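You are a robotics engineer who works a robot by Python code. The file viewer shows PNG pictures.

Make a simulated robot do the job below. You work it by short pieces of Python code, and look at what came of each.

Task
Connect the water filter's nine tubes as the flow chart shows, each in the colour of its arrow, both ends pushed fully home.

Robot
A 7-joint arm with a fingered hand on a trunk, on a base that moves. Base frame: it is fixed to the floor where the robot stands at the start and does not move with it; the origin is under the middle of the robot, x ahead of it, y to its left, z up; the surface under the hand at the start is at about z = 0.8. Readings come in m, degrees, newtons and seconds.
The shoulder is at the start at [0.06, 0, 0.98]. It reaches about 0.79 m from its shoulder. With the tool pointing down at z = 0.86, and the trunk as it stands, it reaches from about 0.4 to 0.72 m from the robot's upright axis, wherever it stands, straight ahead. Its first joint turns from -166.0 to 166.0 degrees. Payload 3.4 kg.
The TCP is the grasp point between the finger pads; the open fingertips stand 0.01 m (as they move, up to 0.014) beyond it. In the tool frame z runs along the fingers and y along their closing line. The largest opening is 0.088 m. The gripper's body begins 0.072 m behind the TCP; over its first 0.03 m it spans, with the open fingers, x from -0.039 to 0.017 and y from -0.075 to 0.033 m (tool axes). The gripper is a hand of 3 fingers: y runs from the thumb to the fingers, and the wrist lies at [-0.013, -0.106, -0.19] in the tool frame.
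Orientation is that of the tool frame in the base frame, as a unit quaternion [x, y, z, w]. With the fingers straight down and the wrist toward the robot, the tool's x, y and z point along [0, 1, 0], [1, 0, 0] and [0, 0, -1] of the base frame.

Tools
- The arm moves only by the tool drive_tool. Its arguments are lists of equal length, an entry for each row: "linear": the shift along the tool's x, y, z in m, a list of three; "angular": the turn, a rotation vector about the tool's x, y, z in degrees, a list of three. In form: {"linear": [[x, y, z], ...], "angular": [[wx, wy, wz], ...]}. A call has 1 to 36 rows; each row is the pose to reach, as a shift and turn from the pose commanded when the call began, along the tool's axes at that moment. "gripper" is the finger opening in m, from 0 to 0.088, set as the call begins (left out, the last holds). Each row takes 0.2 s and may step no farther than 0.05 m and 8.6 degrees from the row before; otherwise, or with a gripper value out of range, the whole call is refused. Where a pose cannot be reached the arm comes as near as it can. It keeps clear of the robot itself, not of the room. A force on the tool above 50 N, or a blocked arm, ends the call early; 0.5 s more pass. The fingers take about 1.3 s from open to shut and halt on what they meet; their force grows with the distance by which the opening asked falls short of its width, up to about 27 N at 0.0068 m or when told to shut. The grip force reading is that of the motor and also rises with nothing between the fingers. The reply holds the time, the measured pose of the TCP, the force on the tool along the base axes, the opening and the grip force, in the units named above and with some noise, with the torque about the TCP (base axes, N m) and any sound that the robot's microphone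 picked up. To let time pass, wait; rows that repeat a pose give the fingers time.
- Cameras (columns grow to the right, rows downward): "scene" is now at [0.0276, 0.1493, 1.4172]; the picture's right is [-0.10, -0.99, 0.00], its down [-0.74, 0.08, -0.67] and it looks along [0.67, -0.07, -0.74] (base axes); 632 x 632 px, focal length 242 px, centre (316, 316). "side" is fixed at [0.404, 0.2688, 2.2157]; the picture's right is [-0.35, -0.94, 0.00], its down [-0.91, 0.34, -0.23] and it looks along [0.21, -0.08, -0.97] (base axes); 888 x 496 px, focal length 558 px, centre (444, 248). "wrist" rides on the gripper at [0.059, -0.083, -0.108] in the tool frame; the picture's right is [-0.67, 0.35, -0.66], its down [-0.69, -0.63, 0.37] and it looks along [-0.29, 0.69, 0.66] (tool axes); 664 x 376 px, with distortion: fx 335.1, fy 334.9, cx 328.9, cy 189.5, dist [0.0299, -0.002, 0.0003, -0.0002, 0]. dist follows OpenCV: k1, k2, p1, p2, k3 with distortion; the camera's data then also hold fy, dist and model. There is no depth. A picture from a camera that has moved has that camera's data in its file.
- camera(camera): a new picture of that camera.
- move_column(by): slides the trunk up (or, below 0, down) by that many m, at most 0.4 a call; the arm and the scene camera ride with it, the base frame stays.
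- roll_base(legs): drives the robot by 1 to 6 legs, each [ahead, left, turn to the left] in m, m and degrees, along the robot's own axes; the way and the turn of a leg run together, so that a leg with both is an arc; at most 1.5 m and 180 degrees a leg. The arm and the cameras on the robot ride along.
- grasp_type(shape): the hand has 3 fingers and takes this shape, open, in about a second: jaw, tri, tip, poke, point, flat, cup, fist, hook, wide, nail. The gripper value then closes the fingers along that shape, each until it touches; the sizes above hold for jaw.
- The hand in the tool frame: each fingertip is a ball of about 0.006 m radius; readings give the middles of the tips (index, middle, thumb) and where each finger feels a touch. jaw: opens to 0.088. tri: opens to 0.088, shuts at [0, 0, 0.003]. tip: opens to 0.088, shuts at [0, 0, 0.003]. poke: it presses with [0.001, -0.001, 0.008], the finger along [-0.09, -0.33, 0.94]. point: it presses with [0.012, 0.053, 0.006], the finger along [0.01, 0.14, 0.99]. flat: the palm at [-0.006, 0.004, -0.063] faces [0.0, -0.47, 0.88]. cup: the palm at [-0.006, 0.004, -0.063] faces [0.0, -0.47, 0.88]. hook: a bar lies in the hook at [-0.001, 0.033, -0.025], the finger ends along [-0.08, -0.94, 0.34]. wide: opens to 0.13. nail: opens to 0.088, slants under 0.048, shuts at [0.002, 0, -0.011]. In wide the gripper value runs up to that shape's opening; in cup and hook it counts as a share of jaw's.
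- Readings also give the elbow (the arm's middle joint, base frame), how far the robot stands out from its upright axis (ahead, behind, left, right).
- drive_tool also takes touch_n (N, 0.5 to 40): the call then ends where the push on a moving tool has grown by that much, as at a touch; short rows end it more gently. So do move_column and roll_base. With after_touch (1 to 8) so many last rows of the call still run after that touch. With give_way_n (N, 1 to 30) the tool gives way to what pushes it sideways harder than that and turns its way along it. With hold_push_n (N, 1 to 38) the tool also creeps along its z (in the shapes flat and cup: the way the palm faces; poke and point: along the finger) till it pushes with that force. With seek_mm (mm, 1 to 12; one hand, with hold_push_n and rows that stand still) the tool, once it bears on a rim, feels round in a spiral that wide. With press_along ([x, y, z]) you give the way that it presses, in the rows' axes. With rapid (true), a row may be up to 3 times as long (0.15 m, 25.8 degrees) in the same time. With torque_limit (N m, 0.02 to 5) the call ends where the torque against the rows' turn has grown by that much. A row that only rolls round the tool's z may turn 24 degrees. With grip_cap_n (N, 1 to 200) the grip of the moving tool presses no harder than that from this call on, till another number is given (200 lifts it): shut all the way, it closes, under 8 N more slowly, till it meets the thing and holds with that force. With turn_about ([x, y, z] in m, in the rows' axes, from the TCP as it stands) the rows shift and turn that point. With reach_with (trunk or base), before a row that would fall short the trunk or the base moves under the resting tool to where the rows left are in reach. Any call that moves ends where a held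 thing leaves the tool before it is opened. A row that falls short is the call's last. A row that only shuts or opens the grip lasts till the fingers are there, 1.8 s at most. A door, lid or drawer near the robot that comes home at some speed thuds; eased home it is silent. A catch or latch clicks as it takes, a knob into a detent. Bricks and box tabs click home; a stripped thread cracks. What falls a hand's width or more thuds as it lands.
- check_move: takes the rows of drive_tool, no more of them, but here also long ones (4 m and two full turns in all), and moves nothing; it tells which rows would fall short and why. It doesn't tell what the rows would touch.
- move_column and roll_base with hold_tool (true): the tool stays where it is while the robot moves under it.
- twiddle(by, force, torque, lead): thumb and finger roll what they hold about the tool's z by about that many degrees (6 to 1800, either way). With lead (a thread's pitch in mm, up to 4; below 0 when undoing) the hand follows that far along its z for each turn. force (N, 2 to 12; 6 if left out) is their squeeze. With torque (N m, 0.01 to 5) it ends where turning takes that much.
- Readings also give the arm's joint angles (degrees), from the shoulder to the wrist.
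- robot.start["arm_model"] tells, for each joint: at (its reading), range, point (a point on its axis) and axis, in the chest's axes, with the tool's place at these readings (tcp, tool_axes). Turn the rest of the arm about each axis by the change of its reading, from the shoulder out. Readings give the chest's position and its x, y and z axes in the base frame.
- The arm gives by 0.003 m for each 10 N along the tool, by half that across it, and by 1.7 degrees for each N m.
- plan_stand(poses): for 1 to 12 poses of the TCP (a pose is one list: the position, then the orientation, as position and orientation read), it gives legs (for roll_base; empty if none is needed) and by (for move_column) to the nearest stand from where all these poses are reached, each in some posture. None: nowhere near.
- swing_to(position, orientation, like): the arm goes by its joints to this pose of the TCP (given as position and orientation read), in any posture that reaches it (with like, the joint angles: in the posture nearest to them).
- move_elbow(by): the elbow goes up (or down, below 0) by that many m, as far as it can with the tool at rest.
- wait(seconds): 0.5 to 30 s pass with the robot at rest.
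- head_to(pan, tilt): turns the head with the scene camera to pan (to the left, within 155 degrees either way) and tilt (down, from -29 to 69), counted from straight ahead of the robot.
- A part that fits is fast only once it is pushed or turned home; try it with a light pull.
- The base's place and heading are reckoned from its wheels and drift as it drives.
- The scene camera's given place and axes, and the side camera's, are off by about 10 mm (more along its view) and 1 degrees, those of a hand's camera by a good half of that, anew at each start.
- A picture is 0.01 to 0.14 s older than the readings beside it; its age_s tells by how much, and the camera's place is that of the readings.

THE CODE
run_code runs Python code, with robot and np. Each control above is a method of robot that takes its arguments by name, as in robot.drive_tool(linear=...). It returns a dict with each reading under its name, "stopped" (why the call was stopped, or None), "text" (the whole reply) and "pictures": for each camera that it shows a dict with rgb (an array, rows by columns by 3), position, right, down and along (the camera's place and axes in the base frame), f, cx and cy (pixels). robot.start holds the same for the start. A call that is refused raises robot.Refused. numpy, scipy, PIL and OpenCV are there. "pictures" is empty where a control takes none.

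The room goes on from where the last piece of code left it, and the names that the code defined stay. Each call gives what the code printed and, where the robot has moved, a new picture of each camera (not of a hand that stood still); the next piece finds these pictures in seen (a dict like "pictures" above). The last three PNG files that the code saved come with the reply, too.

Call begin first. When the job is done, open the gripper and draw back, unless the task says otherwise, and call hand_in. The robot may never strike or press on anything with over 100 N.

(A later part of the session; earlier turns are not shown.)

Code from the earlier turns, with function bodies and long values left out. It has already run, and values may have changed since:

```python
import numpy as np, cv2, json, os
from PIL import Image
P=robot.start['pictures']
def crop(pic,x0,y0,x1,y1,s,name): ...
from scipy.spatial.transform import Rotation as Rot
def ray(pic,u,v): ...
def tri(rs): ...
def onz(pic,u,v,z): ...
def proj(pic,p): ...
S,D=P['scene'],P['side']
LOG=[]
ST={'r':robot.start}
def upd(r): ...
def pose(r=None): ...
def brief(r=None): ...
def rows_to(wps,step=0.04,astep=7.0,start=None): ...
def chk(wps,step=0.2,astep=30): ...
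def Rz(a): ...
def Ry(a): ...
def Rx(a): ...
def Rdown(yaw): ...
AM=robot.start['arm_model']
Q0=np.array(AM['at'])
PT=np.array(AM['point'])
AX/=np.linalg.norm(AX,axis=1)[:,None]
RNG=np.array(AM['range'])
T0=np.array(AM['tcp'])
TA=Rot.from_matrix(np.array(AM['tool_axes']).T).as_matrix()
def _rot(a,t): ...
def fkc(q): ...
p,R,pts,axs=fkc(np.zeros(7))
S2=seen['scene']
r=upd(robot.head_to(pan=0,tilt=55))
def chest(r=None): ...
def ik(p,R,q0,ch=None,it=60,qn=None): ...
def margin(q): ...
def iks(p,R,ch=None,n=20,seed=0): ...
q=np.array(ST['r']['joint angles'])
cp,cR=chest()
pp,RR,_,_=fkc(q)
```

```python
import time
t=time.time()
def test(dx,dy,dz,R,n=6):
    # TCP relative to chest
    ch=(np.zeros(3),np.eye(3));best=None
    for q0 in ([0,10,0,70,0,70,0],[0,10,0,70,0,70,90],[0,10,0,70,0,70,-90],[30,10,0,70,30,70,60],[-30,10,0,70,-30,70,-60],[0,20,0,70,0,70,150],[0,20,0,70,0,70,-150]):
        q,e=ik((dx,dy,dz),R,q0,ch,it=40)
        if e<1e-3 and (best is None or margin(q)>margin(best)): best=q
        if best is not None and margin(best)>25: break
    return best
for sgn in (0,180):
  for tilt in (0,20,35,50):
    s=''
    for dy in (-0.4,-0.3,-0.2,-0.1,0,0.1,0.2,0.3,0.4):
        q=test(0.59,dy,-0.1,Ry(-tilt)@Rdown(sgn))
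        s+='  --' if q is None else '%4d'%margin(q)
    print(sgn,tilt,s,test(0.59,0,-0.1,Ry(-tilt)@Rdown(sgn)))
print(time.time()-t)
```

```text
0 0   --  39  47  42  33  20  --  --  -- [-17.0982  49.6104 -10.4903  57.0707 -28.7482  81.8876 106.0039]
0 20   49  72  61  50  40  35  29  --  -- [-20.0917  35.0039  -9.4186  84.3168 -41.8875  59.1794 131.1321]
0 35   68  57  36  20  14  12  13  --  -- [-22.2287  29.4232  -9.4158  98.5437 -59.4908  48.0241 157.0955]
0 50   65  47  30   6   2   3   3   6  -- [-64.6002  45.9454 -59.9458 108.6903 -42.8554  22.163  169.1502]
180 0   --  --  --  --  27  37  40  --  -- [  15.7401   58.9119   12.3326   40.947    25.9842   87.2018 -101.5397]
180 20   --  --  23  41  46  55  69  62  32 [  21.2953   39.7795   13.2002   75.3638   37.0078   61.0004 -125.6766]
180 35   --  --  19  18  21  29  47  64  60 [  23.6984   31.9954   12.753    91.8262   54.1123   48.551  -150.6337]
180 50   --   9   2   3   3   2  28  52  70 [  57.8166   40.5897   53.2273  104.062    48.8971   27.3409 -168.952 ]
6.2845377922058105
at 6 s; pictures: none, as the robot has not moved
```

```python
w=seen['wrist'];p,R=pose()
CAMP=R.T@(w['position']-p);CAMR=R.T@np.c_[w['right'],w['down'],w['along']]
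print(CAMP,CAMR.T)
CAMP=np.array([0.059,-0.083,-0.108]);CAMR=Rot.from_matrix(CAMR).as_matrix()
YAW=-3.8
def hand_spheres(open_=0.03):
    h=open_/2+0.006;L=[]
    for x in(0.005,-0.009): 
        L+=[((x,h,0.003),0.007),((x*1.3,h+0.012,-0.018),0.009),((x*1.6,max(h+0.012,0.035),-0.042),0.010),((x*1.7,0.025,-0.07),0.012)]
    L+=[((0,-h,0.003),0.007),((0,-h-0.008,-0.018),0.009),((0,-max(h+0.006,0.028),-0.042),0.012),((0,-0.035,-0.07),0.016)]
    L+=[((-0.011,0.005,-0.095),0.028),((-0.011,-0.045,-0.10),0.031),((-0.013,-0.064,-0.134),0.045),((-0.013,-0.085,-0.162),0.048),((-0.013,-0.106,-0.19),0.06),((0.059,-0.083,-0.112),0.024),((0.035,-0.078,-0.125),0.015)]
    return np.array([l[0] for l in L]),np.array([l[1] for l in L])
def boxd(P,c,Rb,h):
    q=np.abs((P-c)@Rb)-h
    return np.linalg.norm(np.maximum(q,0),axis=1)+np.minimum(q.max(axis=1),0)
ENV={}
def mkbox(c,Rb,h): return (np.array(c,float),Rb,np.array(h,float))
ENV['table']=mkbox((0.60,0.055,0.775),Rz(YAW),(0.287,0.72,0.02))
ENV['unit']=mkbox((0.765,0.25,0.93),Rz(YAW),(0.048,0.48,0.14))
def chartbox(TL,TR,BL,BR):
    TL,TR,BL,BR=map(np.array,(TL,TR,BL,BR));c=(TL+TR+BL+BR)/4
    a=(TL-TR+BL-BR)/2;b=(TL-BL+TR-BR)/2;ea=a/np.linalg.norm(a);eb=b-ea*(b@ea);eb/=np.linalg.norm(eb)
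    return mkbox(c,np.c_[ea,eb,np.cross(ea,eb)],(np.linalg.norm(a)/2,np.linalg.norm(b)/2,0.003))
ENV['chart']=chartbox((0.65,0.227,1.053),(0.533,-0.169,1.057),(0.502,0.27,0.80),(0.386,-0.126,0.80))
def clear(p,R,q=None,open_=0.03,ch=None,skip=0):
    C,rad=hand_spheres(open_);Pp=np.array(p)+C@R.T
    if q is not None:
        cp,cR=ch or chest();_,_,pts,_=fkc(q);pts=cp+pts@cR.T
        for a,b in((1,3),(3,4),(4,5)):
            for s in np.linspace(0,1,6): Pp=np.r_[Pp,[pts[a]*(1-s)+pts[b]*s]];rad=np.r_[rad,0.06]
    return {k:round(float((boxd(Pp,*b)-rad).min()),4) for k,b in ENV.items()}
def simpath(wps,open_=0.03):
    p0,R0=pose();lin,ang=rows_to(wps,0.025,6);q=np.array(ST['r']['joint angles']);m={};emax=0;mm=999
    for l,a in zip(lin,ang):
        p=p0+R0@l;R=R0@Rot.from_rotvec(np.radians(a)).as_matrix()
        q,e=ik(p,R,q);emax=max(emax,e);mm=min(mm,margin(q))
        for k,v in clear(p,R,q,open_).items(): m[k]=min(m.get(k,9),v)
    return m,round(emax,4),q.round(0),round(mm,1)
def move(wps,step=0.035,astep=7.0,check=True,verbose=True,**kw):
    if isinstance(wps,tuple): wps=[wps]
    p0,R0=pose()
    lin,ang=rows_to(wps,step,astep)
    absr=[(p0+R0@np.array(l),R0@Rot.from_rotvec(np.radians(a)).as_matrix()) for l,a in zip(lin,ang)]
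    i=0
    while i<len(absr):
        part=absr[i:i+34];i+=34
        pb,Rb=(p0,R0) if i==34 else absr[i-35]
        l=[(Rb.T@(p-pb)).tolist() for p,R in part];a=[np.degrees(Rot.from_matrix(Rb.T@R).as_rotvec()).tolist() for p,R in part]
        if check:
            c=robot.check_move(linear=l,angular=a)['text']
            if 'fall short' in c and not c.startswith('no'):
                print('CHECK',c);raise RuntimeError('unreachable')
        r=upd(robot.drive_tool(linear=l,angular=a,**kw))
        if r['stopped']: break
    if verbose or r['stopped']: brief()
    return r
def look_pose(c,tgt,roll):
    z=np.array(tgt,float)-c;z/=np.linalg.norm(z)
    x=np.cross(z,[0,0,1.]) if abs(z[2])<0.999 else np.array([0,-1.,0]);x/=np.linalg.norm(x);y=np.cross(z,x)
    Rc=np.c_[x,y,z]@Rz(roll);R=Rc@CAMR.T
    return np.array(c)-R@CAMP,R
def snap(tag='',cam='wrist'):
    r=upd(robot.wait(seconds=0.5))
    pic=robot.camera(camera=cam)['pictures'][cam]
    e={'pic':pic,'r':{k:v for k,v in r.items() if k!='pictures'},'tag':tag,'cam':cam}
    LOG.append(e);return e
c=np.array([0.58,-0.33,1.2])
for roll in range(-180,180,30):
    p,R=look_pose(c,(0.62,0.0,0.92),roll)
    print(roll,p,R[:,2].round(2),simpath([(p,R)],0.088))
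print(chk([((0.45,-0.18,1.28),None)]))
```

```text
[ 0.0583 -0.083  -0.1081] [[-0.6693  0.3506 -0.6552]
 [-0.6859 -0.6306  0.3631]
 [-0.286   0.6924  0.6625]]
-180 [ 0.5977 -0.202   1.1269] [ 0.74  0.66 -0.15] ({'table': 0.2658, 'unit': 0.0942, 'chart': 0.0306}, 0.0, array([  8.,  38., -50.,  73.,  70., 104.,  92.]), 7.2)
-150 [ 0.6106 -0.2067  1.1233] [ 0.8   0.4  -0.44] ({'table': 0.2649, 'unit': 0.0915, 'chart': 0.0367}, 0.0185, array([-111.,  -82.,  -58.,   68.,  -61.,  101., -170.]), 2.0)
-120 [ 0.6189 -0.2147  1.115 ] [ 0.67  0.18 -0.72] ({'table': 0.2661, 'unit': 0.0682, 'chart': 0.0441}, 0.0001, array([-126.,  -55., -113.,   41.,  -18.,  103., -169.]), 3.5)
-90 [ 0.6204 -0.2239  1.1044] [ 0.37  0.04 -0.93] ({'table': 0.2661, 'unit': 0.0605, 'chart': 0.058}, 0.0227, array([  38.,   57.,   36.,   24.,    0.,  113., -148.]), 2.0)
-60 [ 0.6146 -0.2319  1.0941] [-0.01  0.03 -1.  ] ({'table': 0.2661, 'unit': 0.0738, 'chart': 0.0666}, 0.0561, array([  38.,   57.,   32.,   28.,    5.,  113., -121.]), 2.0)
-30 [ 0.6032 -0.2365  1.0871] [-0.37  0.14 -0.92] ({'table': 0.2661, 'unit': 0.0616, 'chart': 0.0714}, 0.0802, array([ 44.,  60.,  41.,  30.,   4., 113., -91.]), 2.0)
0 [ 0.5891 -0.2365  1.0851] [-0.62  0.35 -0.7 ] ({'table': 0.2656, 'unit': 0.0401, 'chart': 0.0745}, 0.0876, array([ 52.,  68.,  64.,  31.,  -6., 113., -55.]), 2.0)
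30 [ 0.5762 -0.2318  1.0887] [-0.68  0.6  -0.42] ({'table': 0.2619, 'unit': 0.0267, 'chart': 0.0737}, 0.072, array([ 56.,  74.,  72.,  31.,  -5., 113., -22.]), 2.0)
60 [ 0.5679 -0.2238  1.097 ] [-0.55  0.83 -0.13] ({'table': 0.2567, 'unit': 0.0354, 'chart': 0.0664}, 0.039, array([ 58.,  78.,  77.,  29.,  -5., 113.,   9.]), 2.0)
90 [ 0.5665 -0.2146  1.1077] [-0.25  0.97  0.07] ({'table': 0.2453, 'unit': 0.0533, 'chart': 0.0584}, 0.0002, array([ 56.,  74.,  60.,  27.,  10., 113.,  34.]), 2.0)
120 [ 0.5722 -0.2066  1.1179] [0.13 0.98 0.15] ({'table': 0.2445, 'unit': 0.0769, 'chart': 0.0505}, 0.0001, array([ 32.,  49., -24.,  59.,  72., 113.,  36.]), 2.0)
150 [ 0.5836 -0.202   1.125 ] [0.49 0.87 0.06] ({'table': 0.2553, 'unit': 0.0896, 'chart': 0.0405}, 0.0, array([ 15.,  43., -46.,  71.,  78., 110.,  60.]), 2.9)
every row is in reach
fingertips at the last pose, as now bent (base frame): [[0.5, -0.179, 1.279], [0.5, -0.193, 1.278], [0.4, -0.177, 1.28]]
at 6 s; pictures: scene, wrist, side
```

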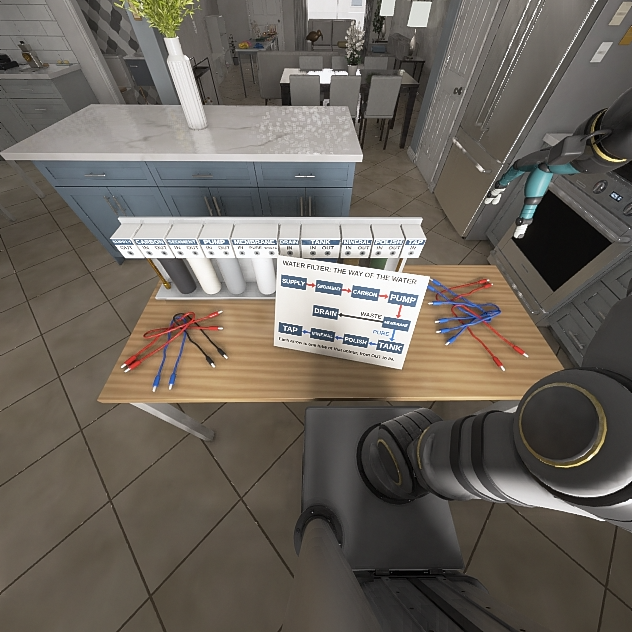

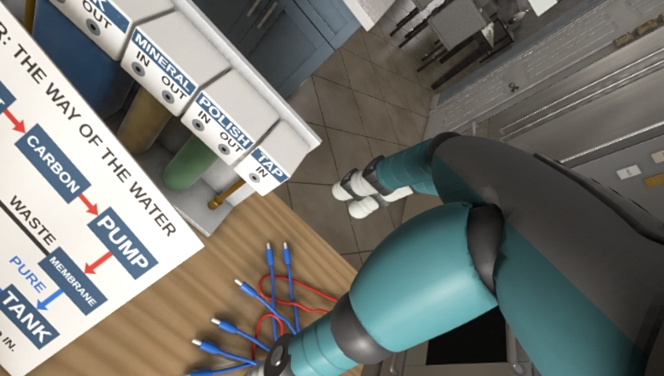

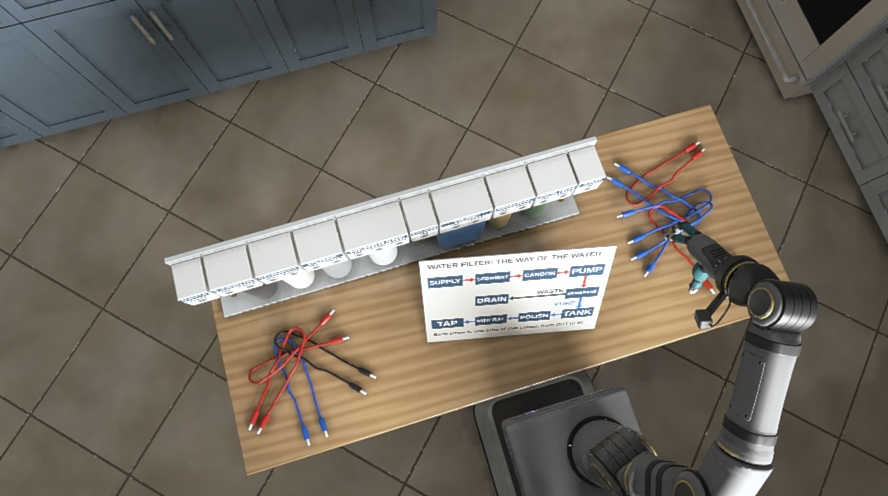

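```python
def Rins(tilt,roll=0,flip=0,yaw=None): return Rz(YAW if yaw is None else yaw)@Rx(roll)@Ry(-tilt)@Rdown(flip)
def save(e,name,s=2):
    im=e['pic']['rgb'] if 'pic' in e else e['rgb']
    Image.fromarray(cv2.resize(im,None,fx=s,fy=s,interpolation=cv2.INTER_CUBIC)).save(name)
def move(wps,step=0.035,astep=7.0,check=True,verbose=True,**kw):
    if isinstance(wps,tuple): wps=[wps]
    p0,R0=pose()
    lin,ang=rows_to(wps,step,astep)
    absr=[(p0+R0@np.array(l),R0@Rot.from_rotvec(np.radians(a)).as_matrix()) for l,a in zip(lin,ang)]
    i=0
    while i<len(absr):
        part=absr[i:i+34];i+=34
        pb,Rb=(p0,R0) if i==34 else absr[i-35]
        l=[(Rb.T@(p-pb)).tolist() for p,R in part];a=[np.degrees(Rot.from_matrix(Rb.T@R).as_rotvec()).tolist() for p,R in part]
        if check:
            c=robot.check_move(linear=l,angular=a)['text']
            if not c.startswith('every row'):
                print('CHECK',c);raise RuntimeError('unreachable')
        r=upd(robot.drive_tool(linear=l,angular=a,**kw))
        if r['stopped']: break
    if verbose or r['stopped']: brief()
    return r
wp=[((0.62,0.12,1.16),Rins(25))]
print(simpath(wp,0.088));print(chk(wp))
r=move(wp);print(r['text'],r['pictures'].keys())
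e=snap('behind');save(e,'a.png')
```

```text
({'table': 0.2661, 'unit': 0.1145, 'chart': 0.0905}, 0.0001, array([-19.,  28.,  26.,  65., -55.,  99., 137.]), 16.2)
every row is in reach
fingertips at the last pose, as now bent (base frame): [[0.622, 0.071, 1.161], [0.61, 0.07, 1.154], [0.623, 0.17, 1.16]]
t 9.2 p [0.6197 0.1187 1.1585] x [ 0.906 -0.061  0.419] z [ 0.417 -0.032 -0.908] F [-0.7, 0.0, 1.1] w 0.0876 gf 0.0 q [-20.1, 27.4, 23.5, 65.3, -53.5, 98.0, 136.9] stop None
time: 9.2
position: [0.6197, 0.1187, 1.1585]
orientation: [0.976, -0.033, 0.214, 0.009]
wrist_force: [-0.7, 0.0, 1.1]
ft_torque: [-0.06, -0.01, 0.02]
width: 0.0876
finger_force: 0.0
shape: jaw
fingertips: [[0.0053, 0.0492, 0.0017], [-0.0087, 0.0499, 0.0029], [0.0002, -0.0501, 0.001]]
joint angles: [-20.1, 27.4, 23.5, 65.3, -53.5, 98.0, 136.9]
elbow: [0.2823, 0.044, 1.2954]
joints allow a turn about the tool's z of: [30.0, -100.0]
trunk travel left (down, up): [-0.552, 0.038]
robot x, y, heading: [0.0865, -0.0076, -3.7]
stands out: [0.54, 0.262, 0.326, 0.252]
chest position: [0.088, -0.0044, 1.0789]
chest axes: [[0.9978, -0.0657, 0.0002], [0.0657, 0.9978, -0.0009], [-0.0002, 0.0009, 1.0]]
head pan, tilt: [0.0, 55.1] dict_keys([])
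at 10 s; pictures: scene, wrist, side, a.png
```

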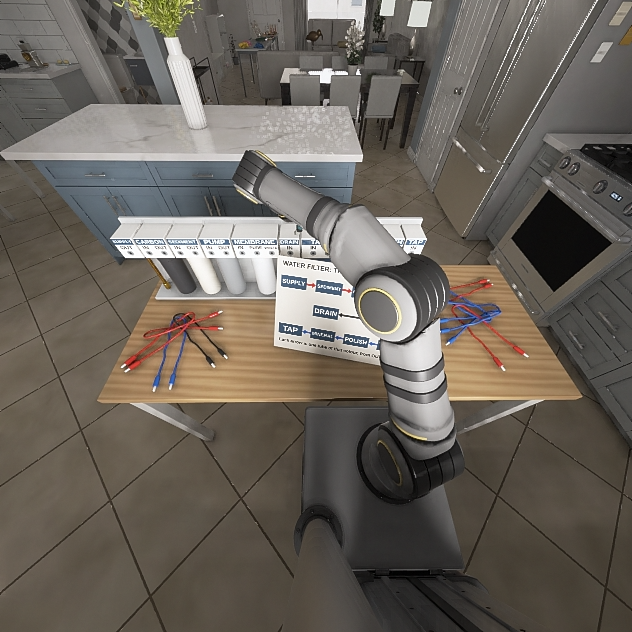

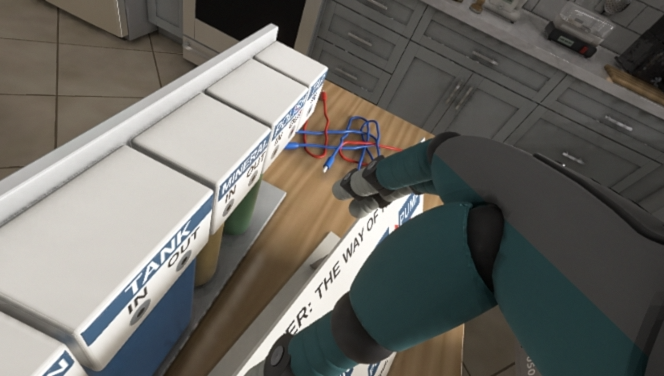

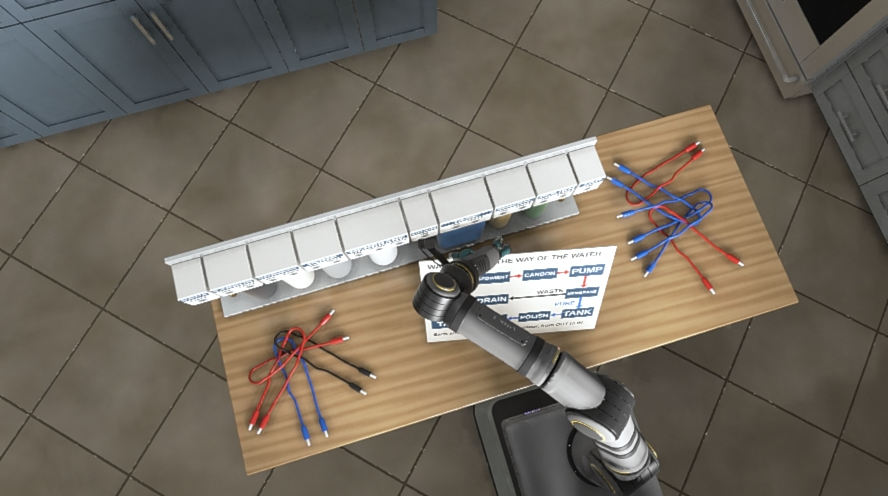

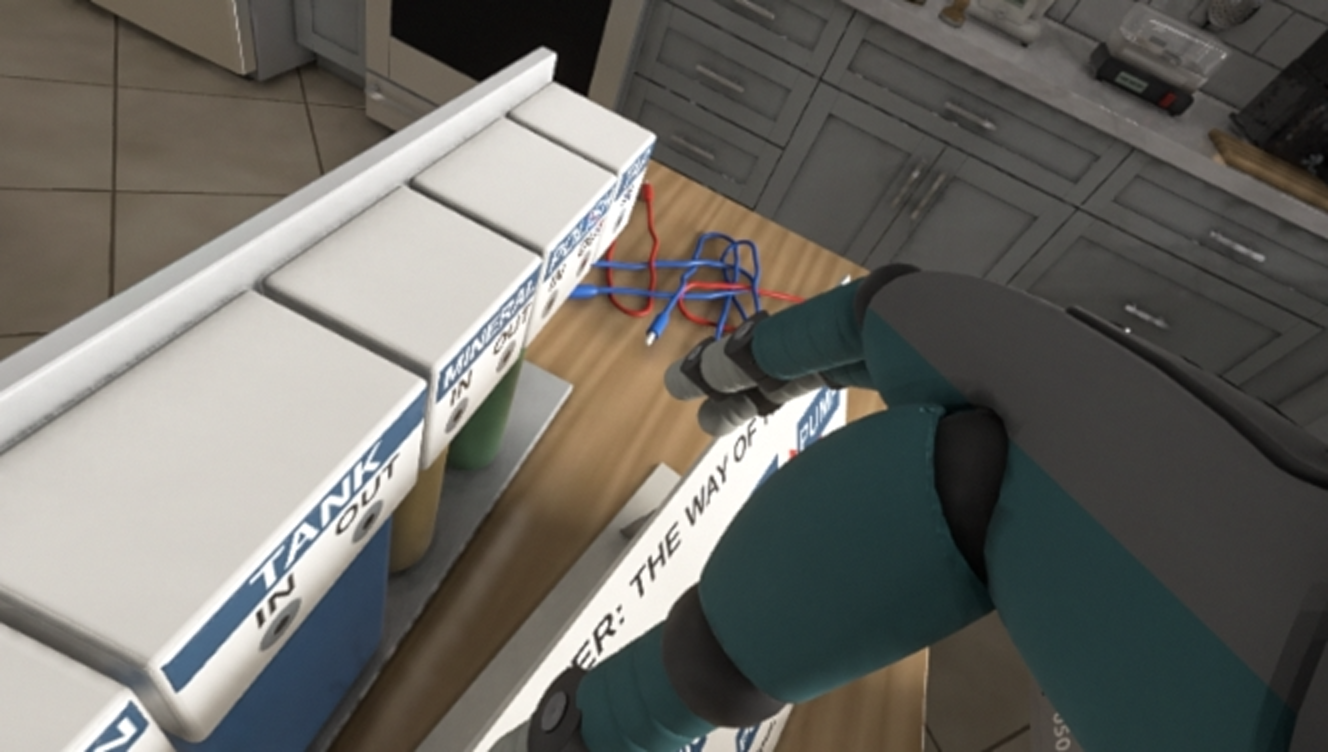

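```python
r=upd(robot.roll_base(legs=[[0,0.38,0]]));print(r['text'])
wp=[((0.66,0.33,1.10),Rins(30,-20))]
print(simpath(wp,0.088));print(chk(wp))
wp=[((0.66,0.33,1.12),Rins(30,0))]
print(simpath(wp,0.088));print(chk(wp))
r=move(wp)
e=snap('behind2');save(e,'a.png')
```

```text
time: 12.2
position: [0.6423, 0.4913, 1.1594]
orientation: [0.976, -0.033, 0.215, 0.008]
wrist_force: [-0.4, 0.0, -0.4]
ft_torque: [-0.01, -0.02, 0.03]
width: 0.0876
finger_force: 0.0
shape: jaw
fingertips: [[0.0053, 0.0492, 0.0017], [-0.0087, 0.0499, 0.0029], [0.0002, -0.0501, 0.001]]
joint angles: [-19.9, 27.1, 23.5, 65.6, -53.4, 97.8, 136.8]
elbow: [0.3083, 0.4215, 1.2983]
trunk travel left (down, up): [-0.552, 0.038]
robot x, y, heading: [0.1139, 0.3693, -4.2]
stands out: [0.54, 0.262, 0.324, 0.253]
chest position: [0.1114, 0.3709, 1.0793]
chest axes: [[0.9977, -0.0683, 0.0002], [0.0683, 0.9977, -0.0002], [-0.0002, 0.0002, 1.0]]
head pan, tilt: [0.0, 55.1]
({'table': 0.2669, 'unit': 0.0545, 'chart': 0.0693}, 0.0, array([ -9.,  19.,  14.,  97., -72.,  78., 144.]), 20.6)
every row is in reach
fingertips at the last pose, as now bent (base frame): [[0.663, 0.285, 1.118], [0.652, 0.282, 1.111], [0.665, 0.377, 1.082]]
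({'table': 0.2669, 'unit': 0.0682, 'chart': 0.0707}, 0.0, array([ -1.,  13.,  17.,  93., -52.,  68., 134.]), 21.8)
every row is in reach
fingertips at the last pose, as now bent (base frame): [[0.663, 0.281, 1.121], [0.651, 0.281, 1.113], [0.665, 0.381, 1.119]]
t 13.8 p [0.6622 0.3349 1.1213] x [ 0.864 -0.053  0.501] z [ 0.5   -0.035 -0.866] F [0.1, 0.4, -0.2] w 0.0876 gf 0.0 q [-2.3, 13.4, 15.2, 91.9, -52.0, 68.6, 133.9] stop None
at 14 s; pictures: scene, wrist, side, a.png
```

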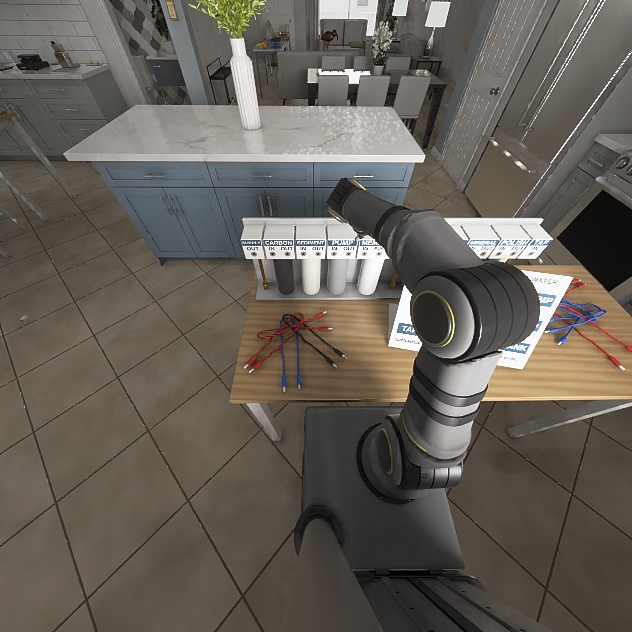

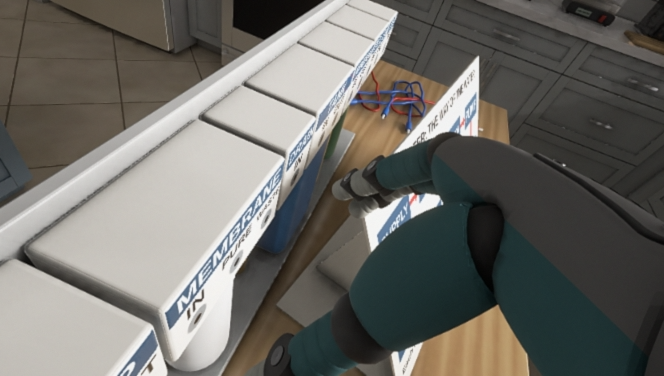

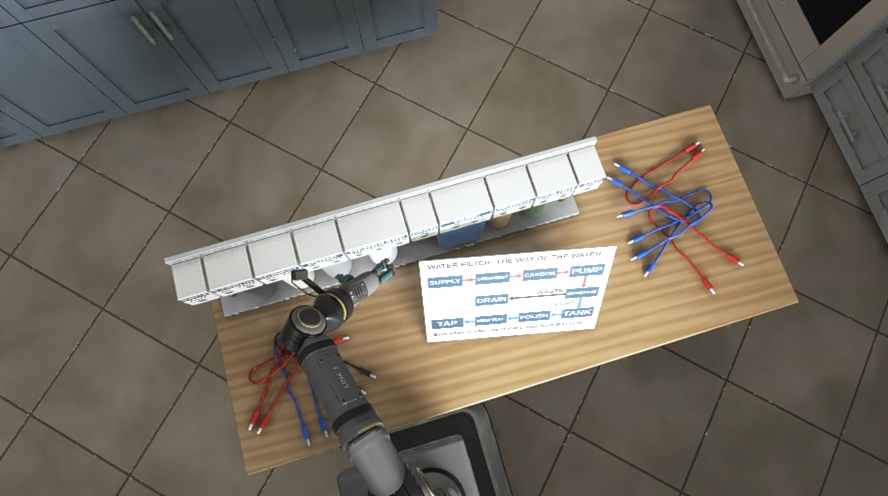

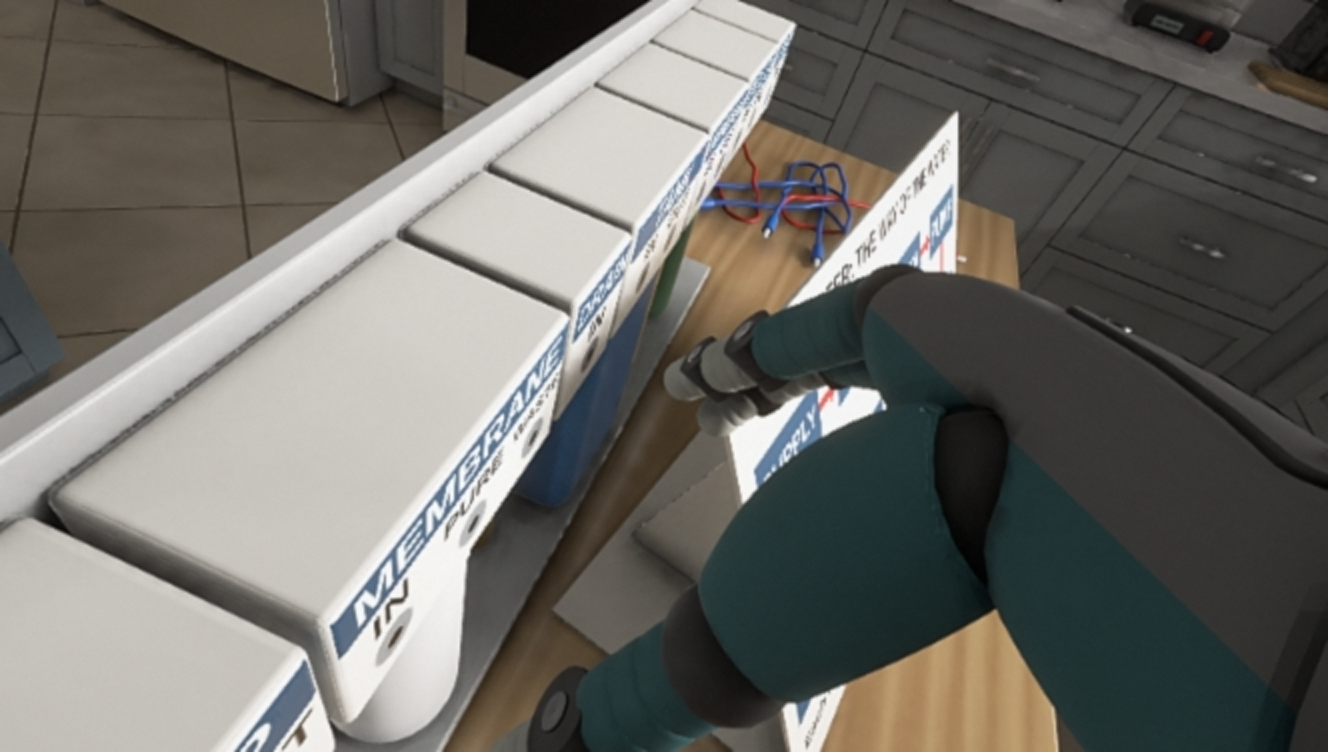

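```python
def look_pose(c,tgt,roll,uv=(329,190)):
    c=np.array(c,float);z=np.array(tgt,float)-c;z/=np.linalg.norm(z)
    x=np.cross(z,[0,0,1.]) if abs(z[2])<0.999 else np.array([0,-1.,0]);x/=np.linalg.norm(x);y=np.cross(z,x)
    d=np.array([(uv[0]-329)/335,(uv[1]-190)/335,1]);d/=np.linalg.norm(d)
    ax=np.cross(d,[0,0,1.]);n=np.linalg.norm(ax)
    Q=np.eye(3) if n<1e-6 else Rot.from_rotvec(ax/n*np.arcsin(n)).as_matrix()
    Rc=np.c_[x,y,z]@Rz(roll)@Q;R=Rc@CAMR.T
    return c-R@CAMP,R
tg=np.array([0.735,0.50,1.0])
cands=[((0.50,0.55,1.15),-45,(200,150)),((0.52,0.50,1.12),-70,(220,170)),((0.53,0.42,1.14),-90,(200,180)),((0.52,0.60,1.12),-30,(220,120)),((0.55,0.62,1.16),-10,(200,170)),((0.48,0.5,1.07),-60,(250,100)),((0.56,0.5,1.10),-100,(200,200))]
for c,roll,uv in cands:
    p,R=look_pose(c,tg,roll,uv);print(p,R[:,2].round(2),simpath([((0.62,0.42,1.14),None),(p,R)],0.088))
```

```text
[0.599  0.4618 1.0832] [ 0.36 -0.12 -0.93] ({'table': 0.2597, 'unit': 0.0799, 'chart': 0.0938}, 0.0, array([-10.,  -7.,  20., 126., -75.,  34.,  95.]), 20.8)
[0.6538 0.452  1.0774] [ 0.45 -0.24 -0.86] ({'table': 0.2555, 'unit': 0.0327, 'chart': 0.0938}, 0.0001, array([ -3.,   0.,  15., 121., -99.,  11.,  81.]), 25.5)
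[0.6735 0.4423 1.1093] [ 0.62 -0.17 -0.77] ({'table': 0.2669, 'unit': 0.0497, 'chart': 0.0938}, 0.0002, array([-107.,  -18.,  -92.,  112., -162.,  -10.,   95.]), 2.0)
[0.5884 0.4982 1.0364] [ 0.39 -0.04 -0.92] ({'table': 0.2149, 'unit': 0.0799, 'chart': 0.0938}, 0.0, array([-16.,   5.,  26., 123., -77.,  54., 130.]), 24.2)
[0.5987 0.5223 1.0594] [ 0.5   0.03 -0.87] ({'table': 0.2433, 'unit': 0.0799, 'chart': 0.0938}, 0.0, array([-19.,  11.,  27., 112., -70.,  66., 146.]), 26.0)
[0.6046 0.4304 1.0294] [ 0.47 -0.21 -0.86] ({'table': 0.2024, 'unit': 0.0682, 'chart': 0.0938}, 0.0, array([  -6.,   -4.,   15.,  138., -130.,   27.,  128.]), 8.7)
[0.7062 0.4859 1.0784] [ 0.6  -0.4  -0.69] ({'table': 0.2664, 'unit': 0.0029, 'chart': 0.0938}, 0.0001, array([ -7.,  12.,  16., 108., -99.,  11.,  48.]), 30.4)
at 14 s; pictures: none, as the robot has not moved
```

```python
CAL=[]
move([((0.62,0.42,1.14),None)])
for c,roll,uv in [cands[0],cands[3],cands[4]]:
    p,R=look_pose(c,tg,roll,uv);s=simpath([(p,R)],0.088);print(s)
    assert min(s[0].values())>0.04
    move((p,R));e=snap('cal');CAL.append(e);save(e,'cal%d.png'%len(CAL))
```

```text
t 15.8 p [0.6208 0.4156 1.14  ] x [ 0.864 -0.055  0.501] z [ 0.5   -0.035 -0.866] F [0.2, 0.3, 0.3] w 0.0876 gf 0.1 q [-10.7, 9.6, 20.0, 93.3, -50.6, 79.8, 140.9] stop None
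({'table': 0.2597, 'unit': 0.0819, 'chart': 0.156}, 0.0, array([-10.,  -7.,  19., 126., -75.,  34.,  95.]), 20.8)
t 18.8 p [0.5966 0.4614 1.0819] x [ 0.247  0.969 -0.034] z [ 0.355 -0.123 -0.927] F [-0.5, -0.3, -0.1] w 0.0876 gf 0.0 q [-10.5, -7.3, 18.8, 126.4, -74.5, 33.9, 95.2] stop None
({'table': 0.2149, 'unit': 0.0838, 'chart': 0.2114}, 0.0, array([-15.,   6.,  26., 123., -77.,  54., 130.]), 20.6)
t 20.6 p [0.5896 0.5003 1.0367] x [0.573 0.794 0.202] z [ 0.39  -0.047 -0.92 ] F [0.5, -0.4, 0.2] w 0.0876 gf 0.0 q [-15.7, 6.0, 25.8, 122.0, -76.9, 54.6, 129.5] stop None
({'table': 0.2217, 'unit': 0.0931, 'chart': 0.2194}, 0.0, array([-19.,  11.,  27., 112., -70.,  66., 146.]), 26.0)
t 22.3 p [0.5989 0.5221 1.0604] x [0.732 0.519 0.443] z [ 0.498  0.037 -0.867] F [-0.8, 0.0, -0.2] w 0.0876 gf 0.1 q [-18.9, 10.6, 27.0, 112.5, -70.0, 65.6, 145.4] stop None
at 23 s; pictures: scene, wrist, side, cal1.png, cal2.png, cal3.png
```

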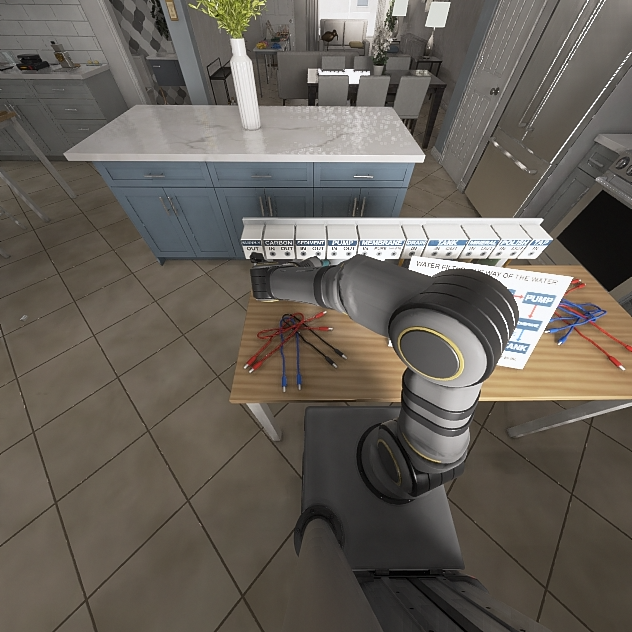

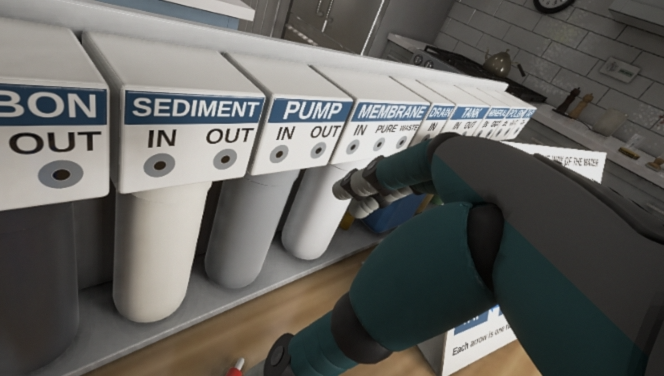

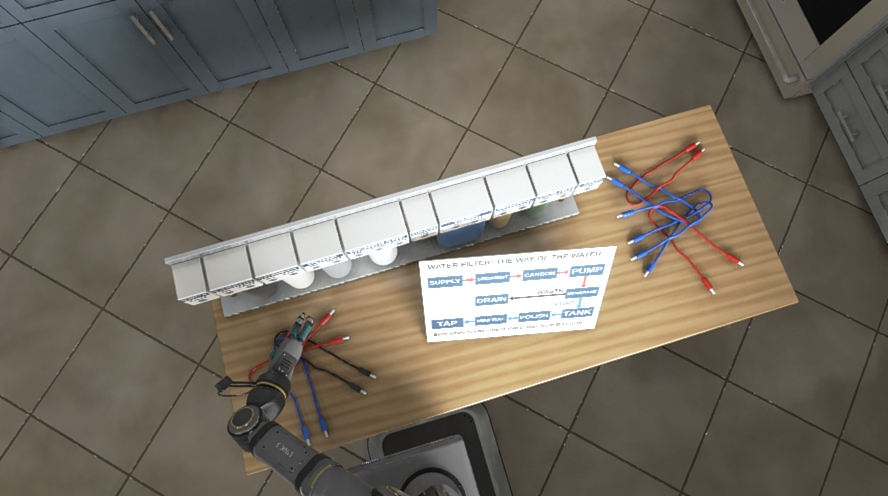

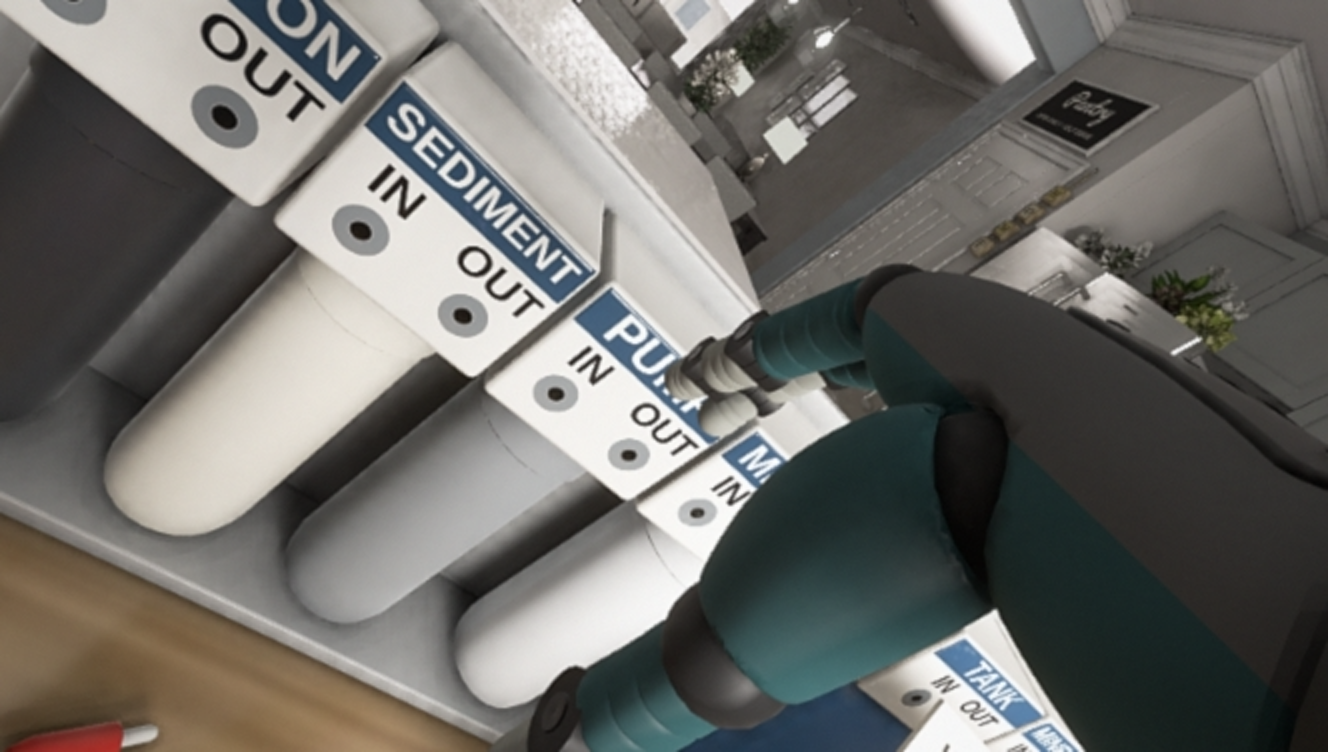

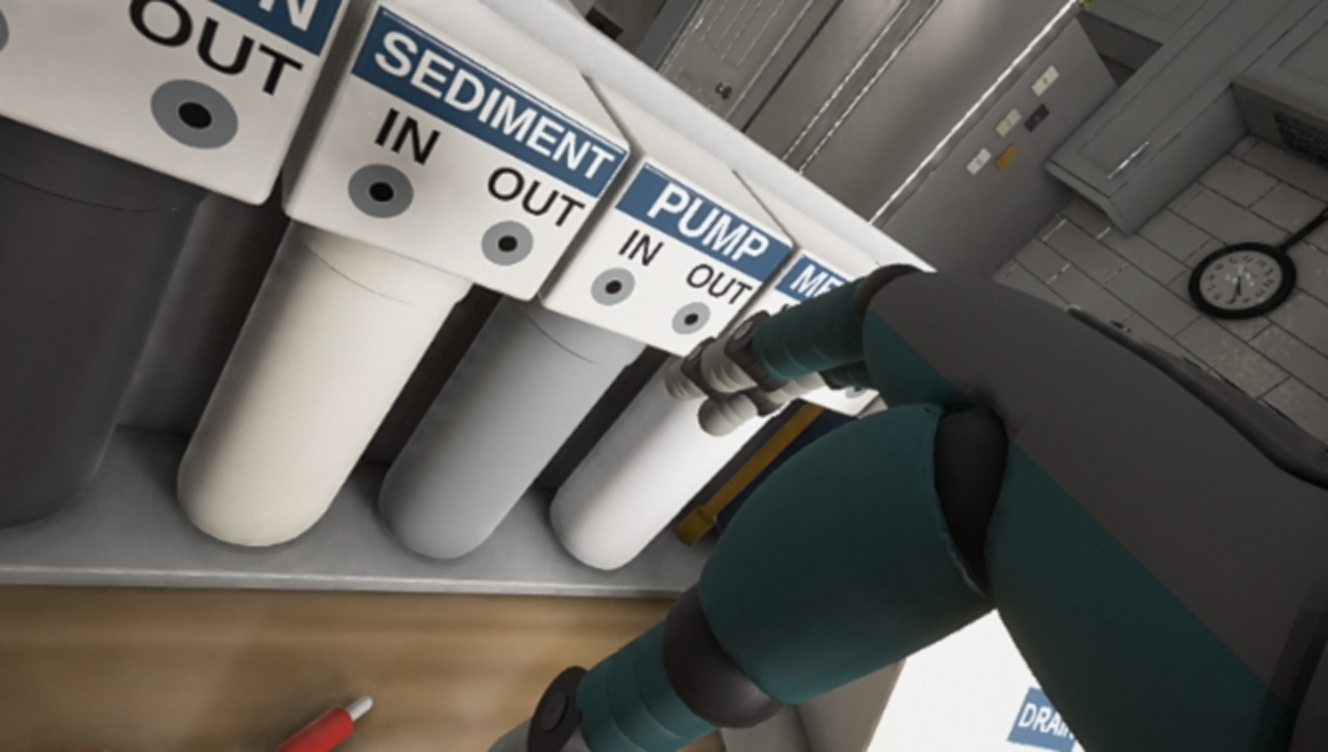

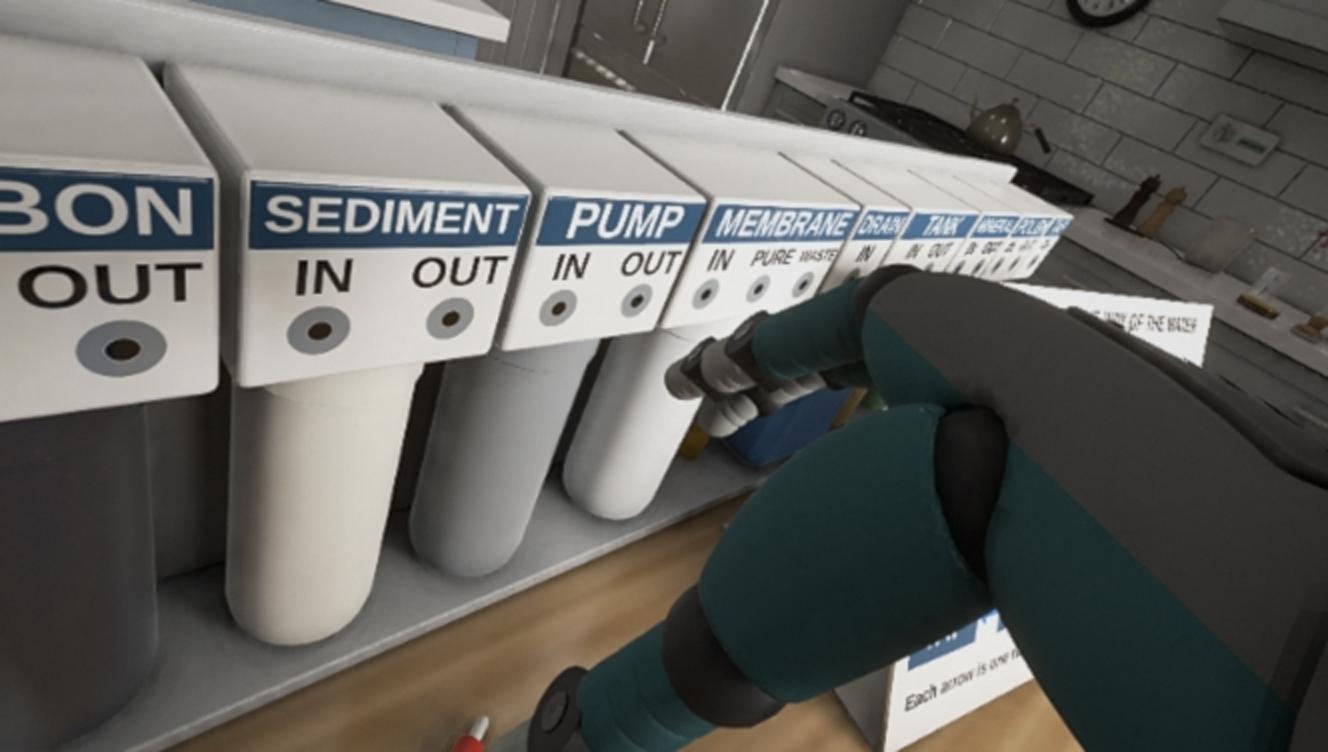

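```python
obs0=[{2:(224,117),3:(360,230),4:(462,316),5:(556,394),6:(628,455),7:(697,513)},
{2:(195,115),3:(380,191),4:(507,243),5:(613,287),6:(691,318)},
{2:(122,349),3:(319,330),4:(451,318),5:(558,309),6:(637,300),7:(705,293),8:(758,289),9:(803,285)}]
PP={}
for k in range(2,8):
    rs=[ray(e['pic'],o[k][0]/2,o[k][1]/2) for e,o in zip(CAL,obs0) if k in o]
    PP[k],res=tri(rs);print(k,PP[k],res)
more=[((0.63,0.47,1.02),Rins(30)),((0.66,0.50,1.01),Rins(25,15)),((0.64,0.42,1.02),Rins(30,-25)),((0.60,0.56,1.04),Rz(45)@Rins(30)),((0.62,0.58,1.06),Rz(80)@Rins(10,20)),((0.62,0.55,1.05),Rz(110)@Rins(0,20)),((0.64,0.48,1.05),Rins(25,0,150)),((0.65,0.45,1.03),Rins(25,0,180))]
for p,R in more:
    s=simpath([(p,R)],0.088);print(s)
    if min(s[0].values())<0.03 or s[1]>0.001: print('skip');continue
    try: move((p,R))
    except RuntimeError: continue
    e=snap('cal');CAL.append(e)
def sheet(es,name,cols=2,s=1):
    ims=[(e['pic']['rgb'] if isinstance(e,dict) else e) for e in es]
    while len(ims)%cols: ims.append(np.zeros_like(ims[0]))
    im=np.vstack([np.hstack(ims[i:i+cols]) for i in range(0,len(ims),cols)])
    if s!=1: im=cv2.resize(im,None,fx=s,fy=s,interpolation=cv2.INTER_CUBIC)
    Image.fromarray(im).save(name)
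sheet(CAL[3:],'a.png')
```

```text
2 [0.7426 0.578  1.0087] [0.0008, 0.002, 0.0017]
3 [0.7384 0.5257 1.0091] [0.0008, 0.0018, 0.0015]
4 [0.7336 0.478  1.0099] [0.0009, 0.0017, 0.0014]
5 [0.7305 0.4256 1.0094] [0.0004, 0.0018, 0.0018]
6 [0.7267 0.3785 1.01  ] [0.0008, 0.0017, 0.0014]
7 [0.7299 0.3195 1.0048] [0.0001, 0.0001]
({'table': 0.2109, 'unit': 0.0885, 'chart': 0.1658}, 0.0, array([-16.,  25.,  23.,  97., -58.,  76., 161.]), 10.6)
t 24.3 p [0.6283 0.4696 1.0186] x [ 0.863 -0.066  0.501] z [ 0.5   -0.032 -0.866] F [0.3, -0.1, -0.4] w 0.0876 gf 0.0 q [-14.7, 24.8, 24.4, 97.6, -58.6, 75.9, 162.2] stop None
({'table': 0.1888, 'unit': 0.0605, 'chart': 0.1732}, 0.0, array([-10.,  30.,  27.,  87., -48.,  70., 154.]), 12.6)
t 26.0 p [0.6611 0.4995 1.0112] x [ 0.896 -0.166  0.412] z [ 0.439  0.202 -0.875] F [0.6, 0.5, 0.0] w 0.0876 gf 0.0 q [-9.9, 29.9, 26.9, 86.5, -48.0, 69.8, 153.2] stop None
({'table': 0.1945, 'unit': 0.0614, 'chart': 0.1309}, 0.0, array([-22.,  33.,  16.,  96., -74.,  89., 160.]), 12.5)
t 28.3 p [0.6401 0.4207 1.0193] x [0.878 0.156 0.451] z [ 0.475 -0.393 -0.788] F [0.6, 0.0, 0.0] w 0.0876 gf 0.1 q [-22.5, 32.9, 15.2, 95.7, -73.4, 88.5, 159.2] stop None
({'table': 0.1981, 'unit': 0.0761, 'chart': 0.1432}, 0.0, array([-15.,   7.,  26., 116., -62.,  44., 137.]), 14.1)
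t 31.0 p [0.5987 0.5595 1.039 ] x [0.652 0.57  0.501] z [ 0.379  0.328 -0.866] F [0.3, 0.1, 1.2] w 0.0876 gf 0.1 q [-13.4, 6.9, 27.8, 116.1, -62.4, 43.7, 137.6] stop None
({'table': 0.2319, 'unit': 0.0375, 'chart': 0.2556}, 0.0, array([ -1.,  26.,  36.,  81., -23.,  61.,  55.]), 33.3)
t 33.4 p [0.6226 0.5799 1.0597] x [0.294 0.941 0.166] z [-0.285  0.252 -0.925] F [-0.5, -0.6, -0.3] w 0.0876 gf 0.0 q [-1.2, 26.1, 35.9, 80.3, -23.2, 60.9, 55.1] stop None
({'table': 0.2281, 'unit': 0.0324, 'chart': 0.294}, 0.0002, array([  5.,  29.,  42.,  79., -25.,  63.,  19.]), 52.3)
t 35.4 p [0.6214 0.5495 1.0513] x [-0.284  0.959  0.   ] z [-0.328 -0.097 -0.94 ] F [0.0, -0.1, -0.8] w 0.0876 gf 0.0 q [6.0, 30.2, 43.8, 78.6, -26.2, 63.1, 19.1] stop None
({'table': 0.2324, 'unit': 0.0324, 'chart': 0.1931}, 0.0001, array([ 65.,  29.,  85., 115.,  -8.,  14., -54.]), 31.9)
t 38.3 p [0.6384 0.4819 1.0486] x [-0.748  0.554 -0.364] z [ 0.42  -0.029 -0.907] F [0.3, -0.9, -0.8] w 0.0876 gf 0.0 q [65.1, 28.8, 85.2, 115.5, -8.6, 13.4, -53.7] stop None
({'table': 0.2232, 'unit': 0.0565, 'chart': 0.1473}, 0.0, array([ 57.,  48.,  82.,  99., -21.,  41., -79.]), 33.7)
t 40.6 p [0.6517 0.4484 1.0295] x [-0.904  0.059 -0.424] z [ 0.423 -0.029 -0.906] F [0.4, 0.8, 0.1] w 0.0876 gf 0.0 q [56.8, 47.6, 81.8, 99.1, -20.6, 40.7, -79.4] stop None
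at 41 s; pictures: scene, wrist, side, a.png
```

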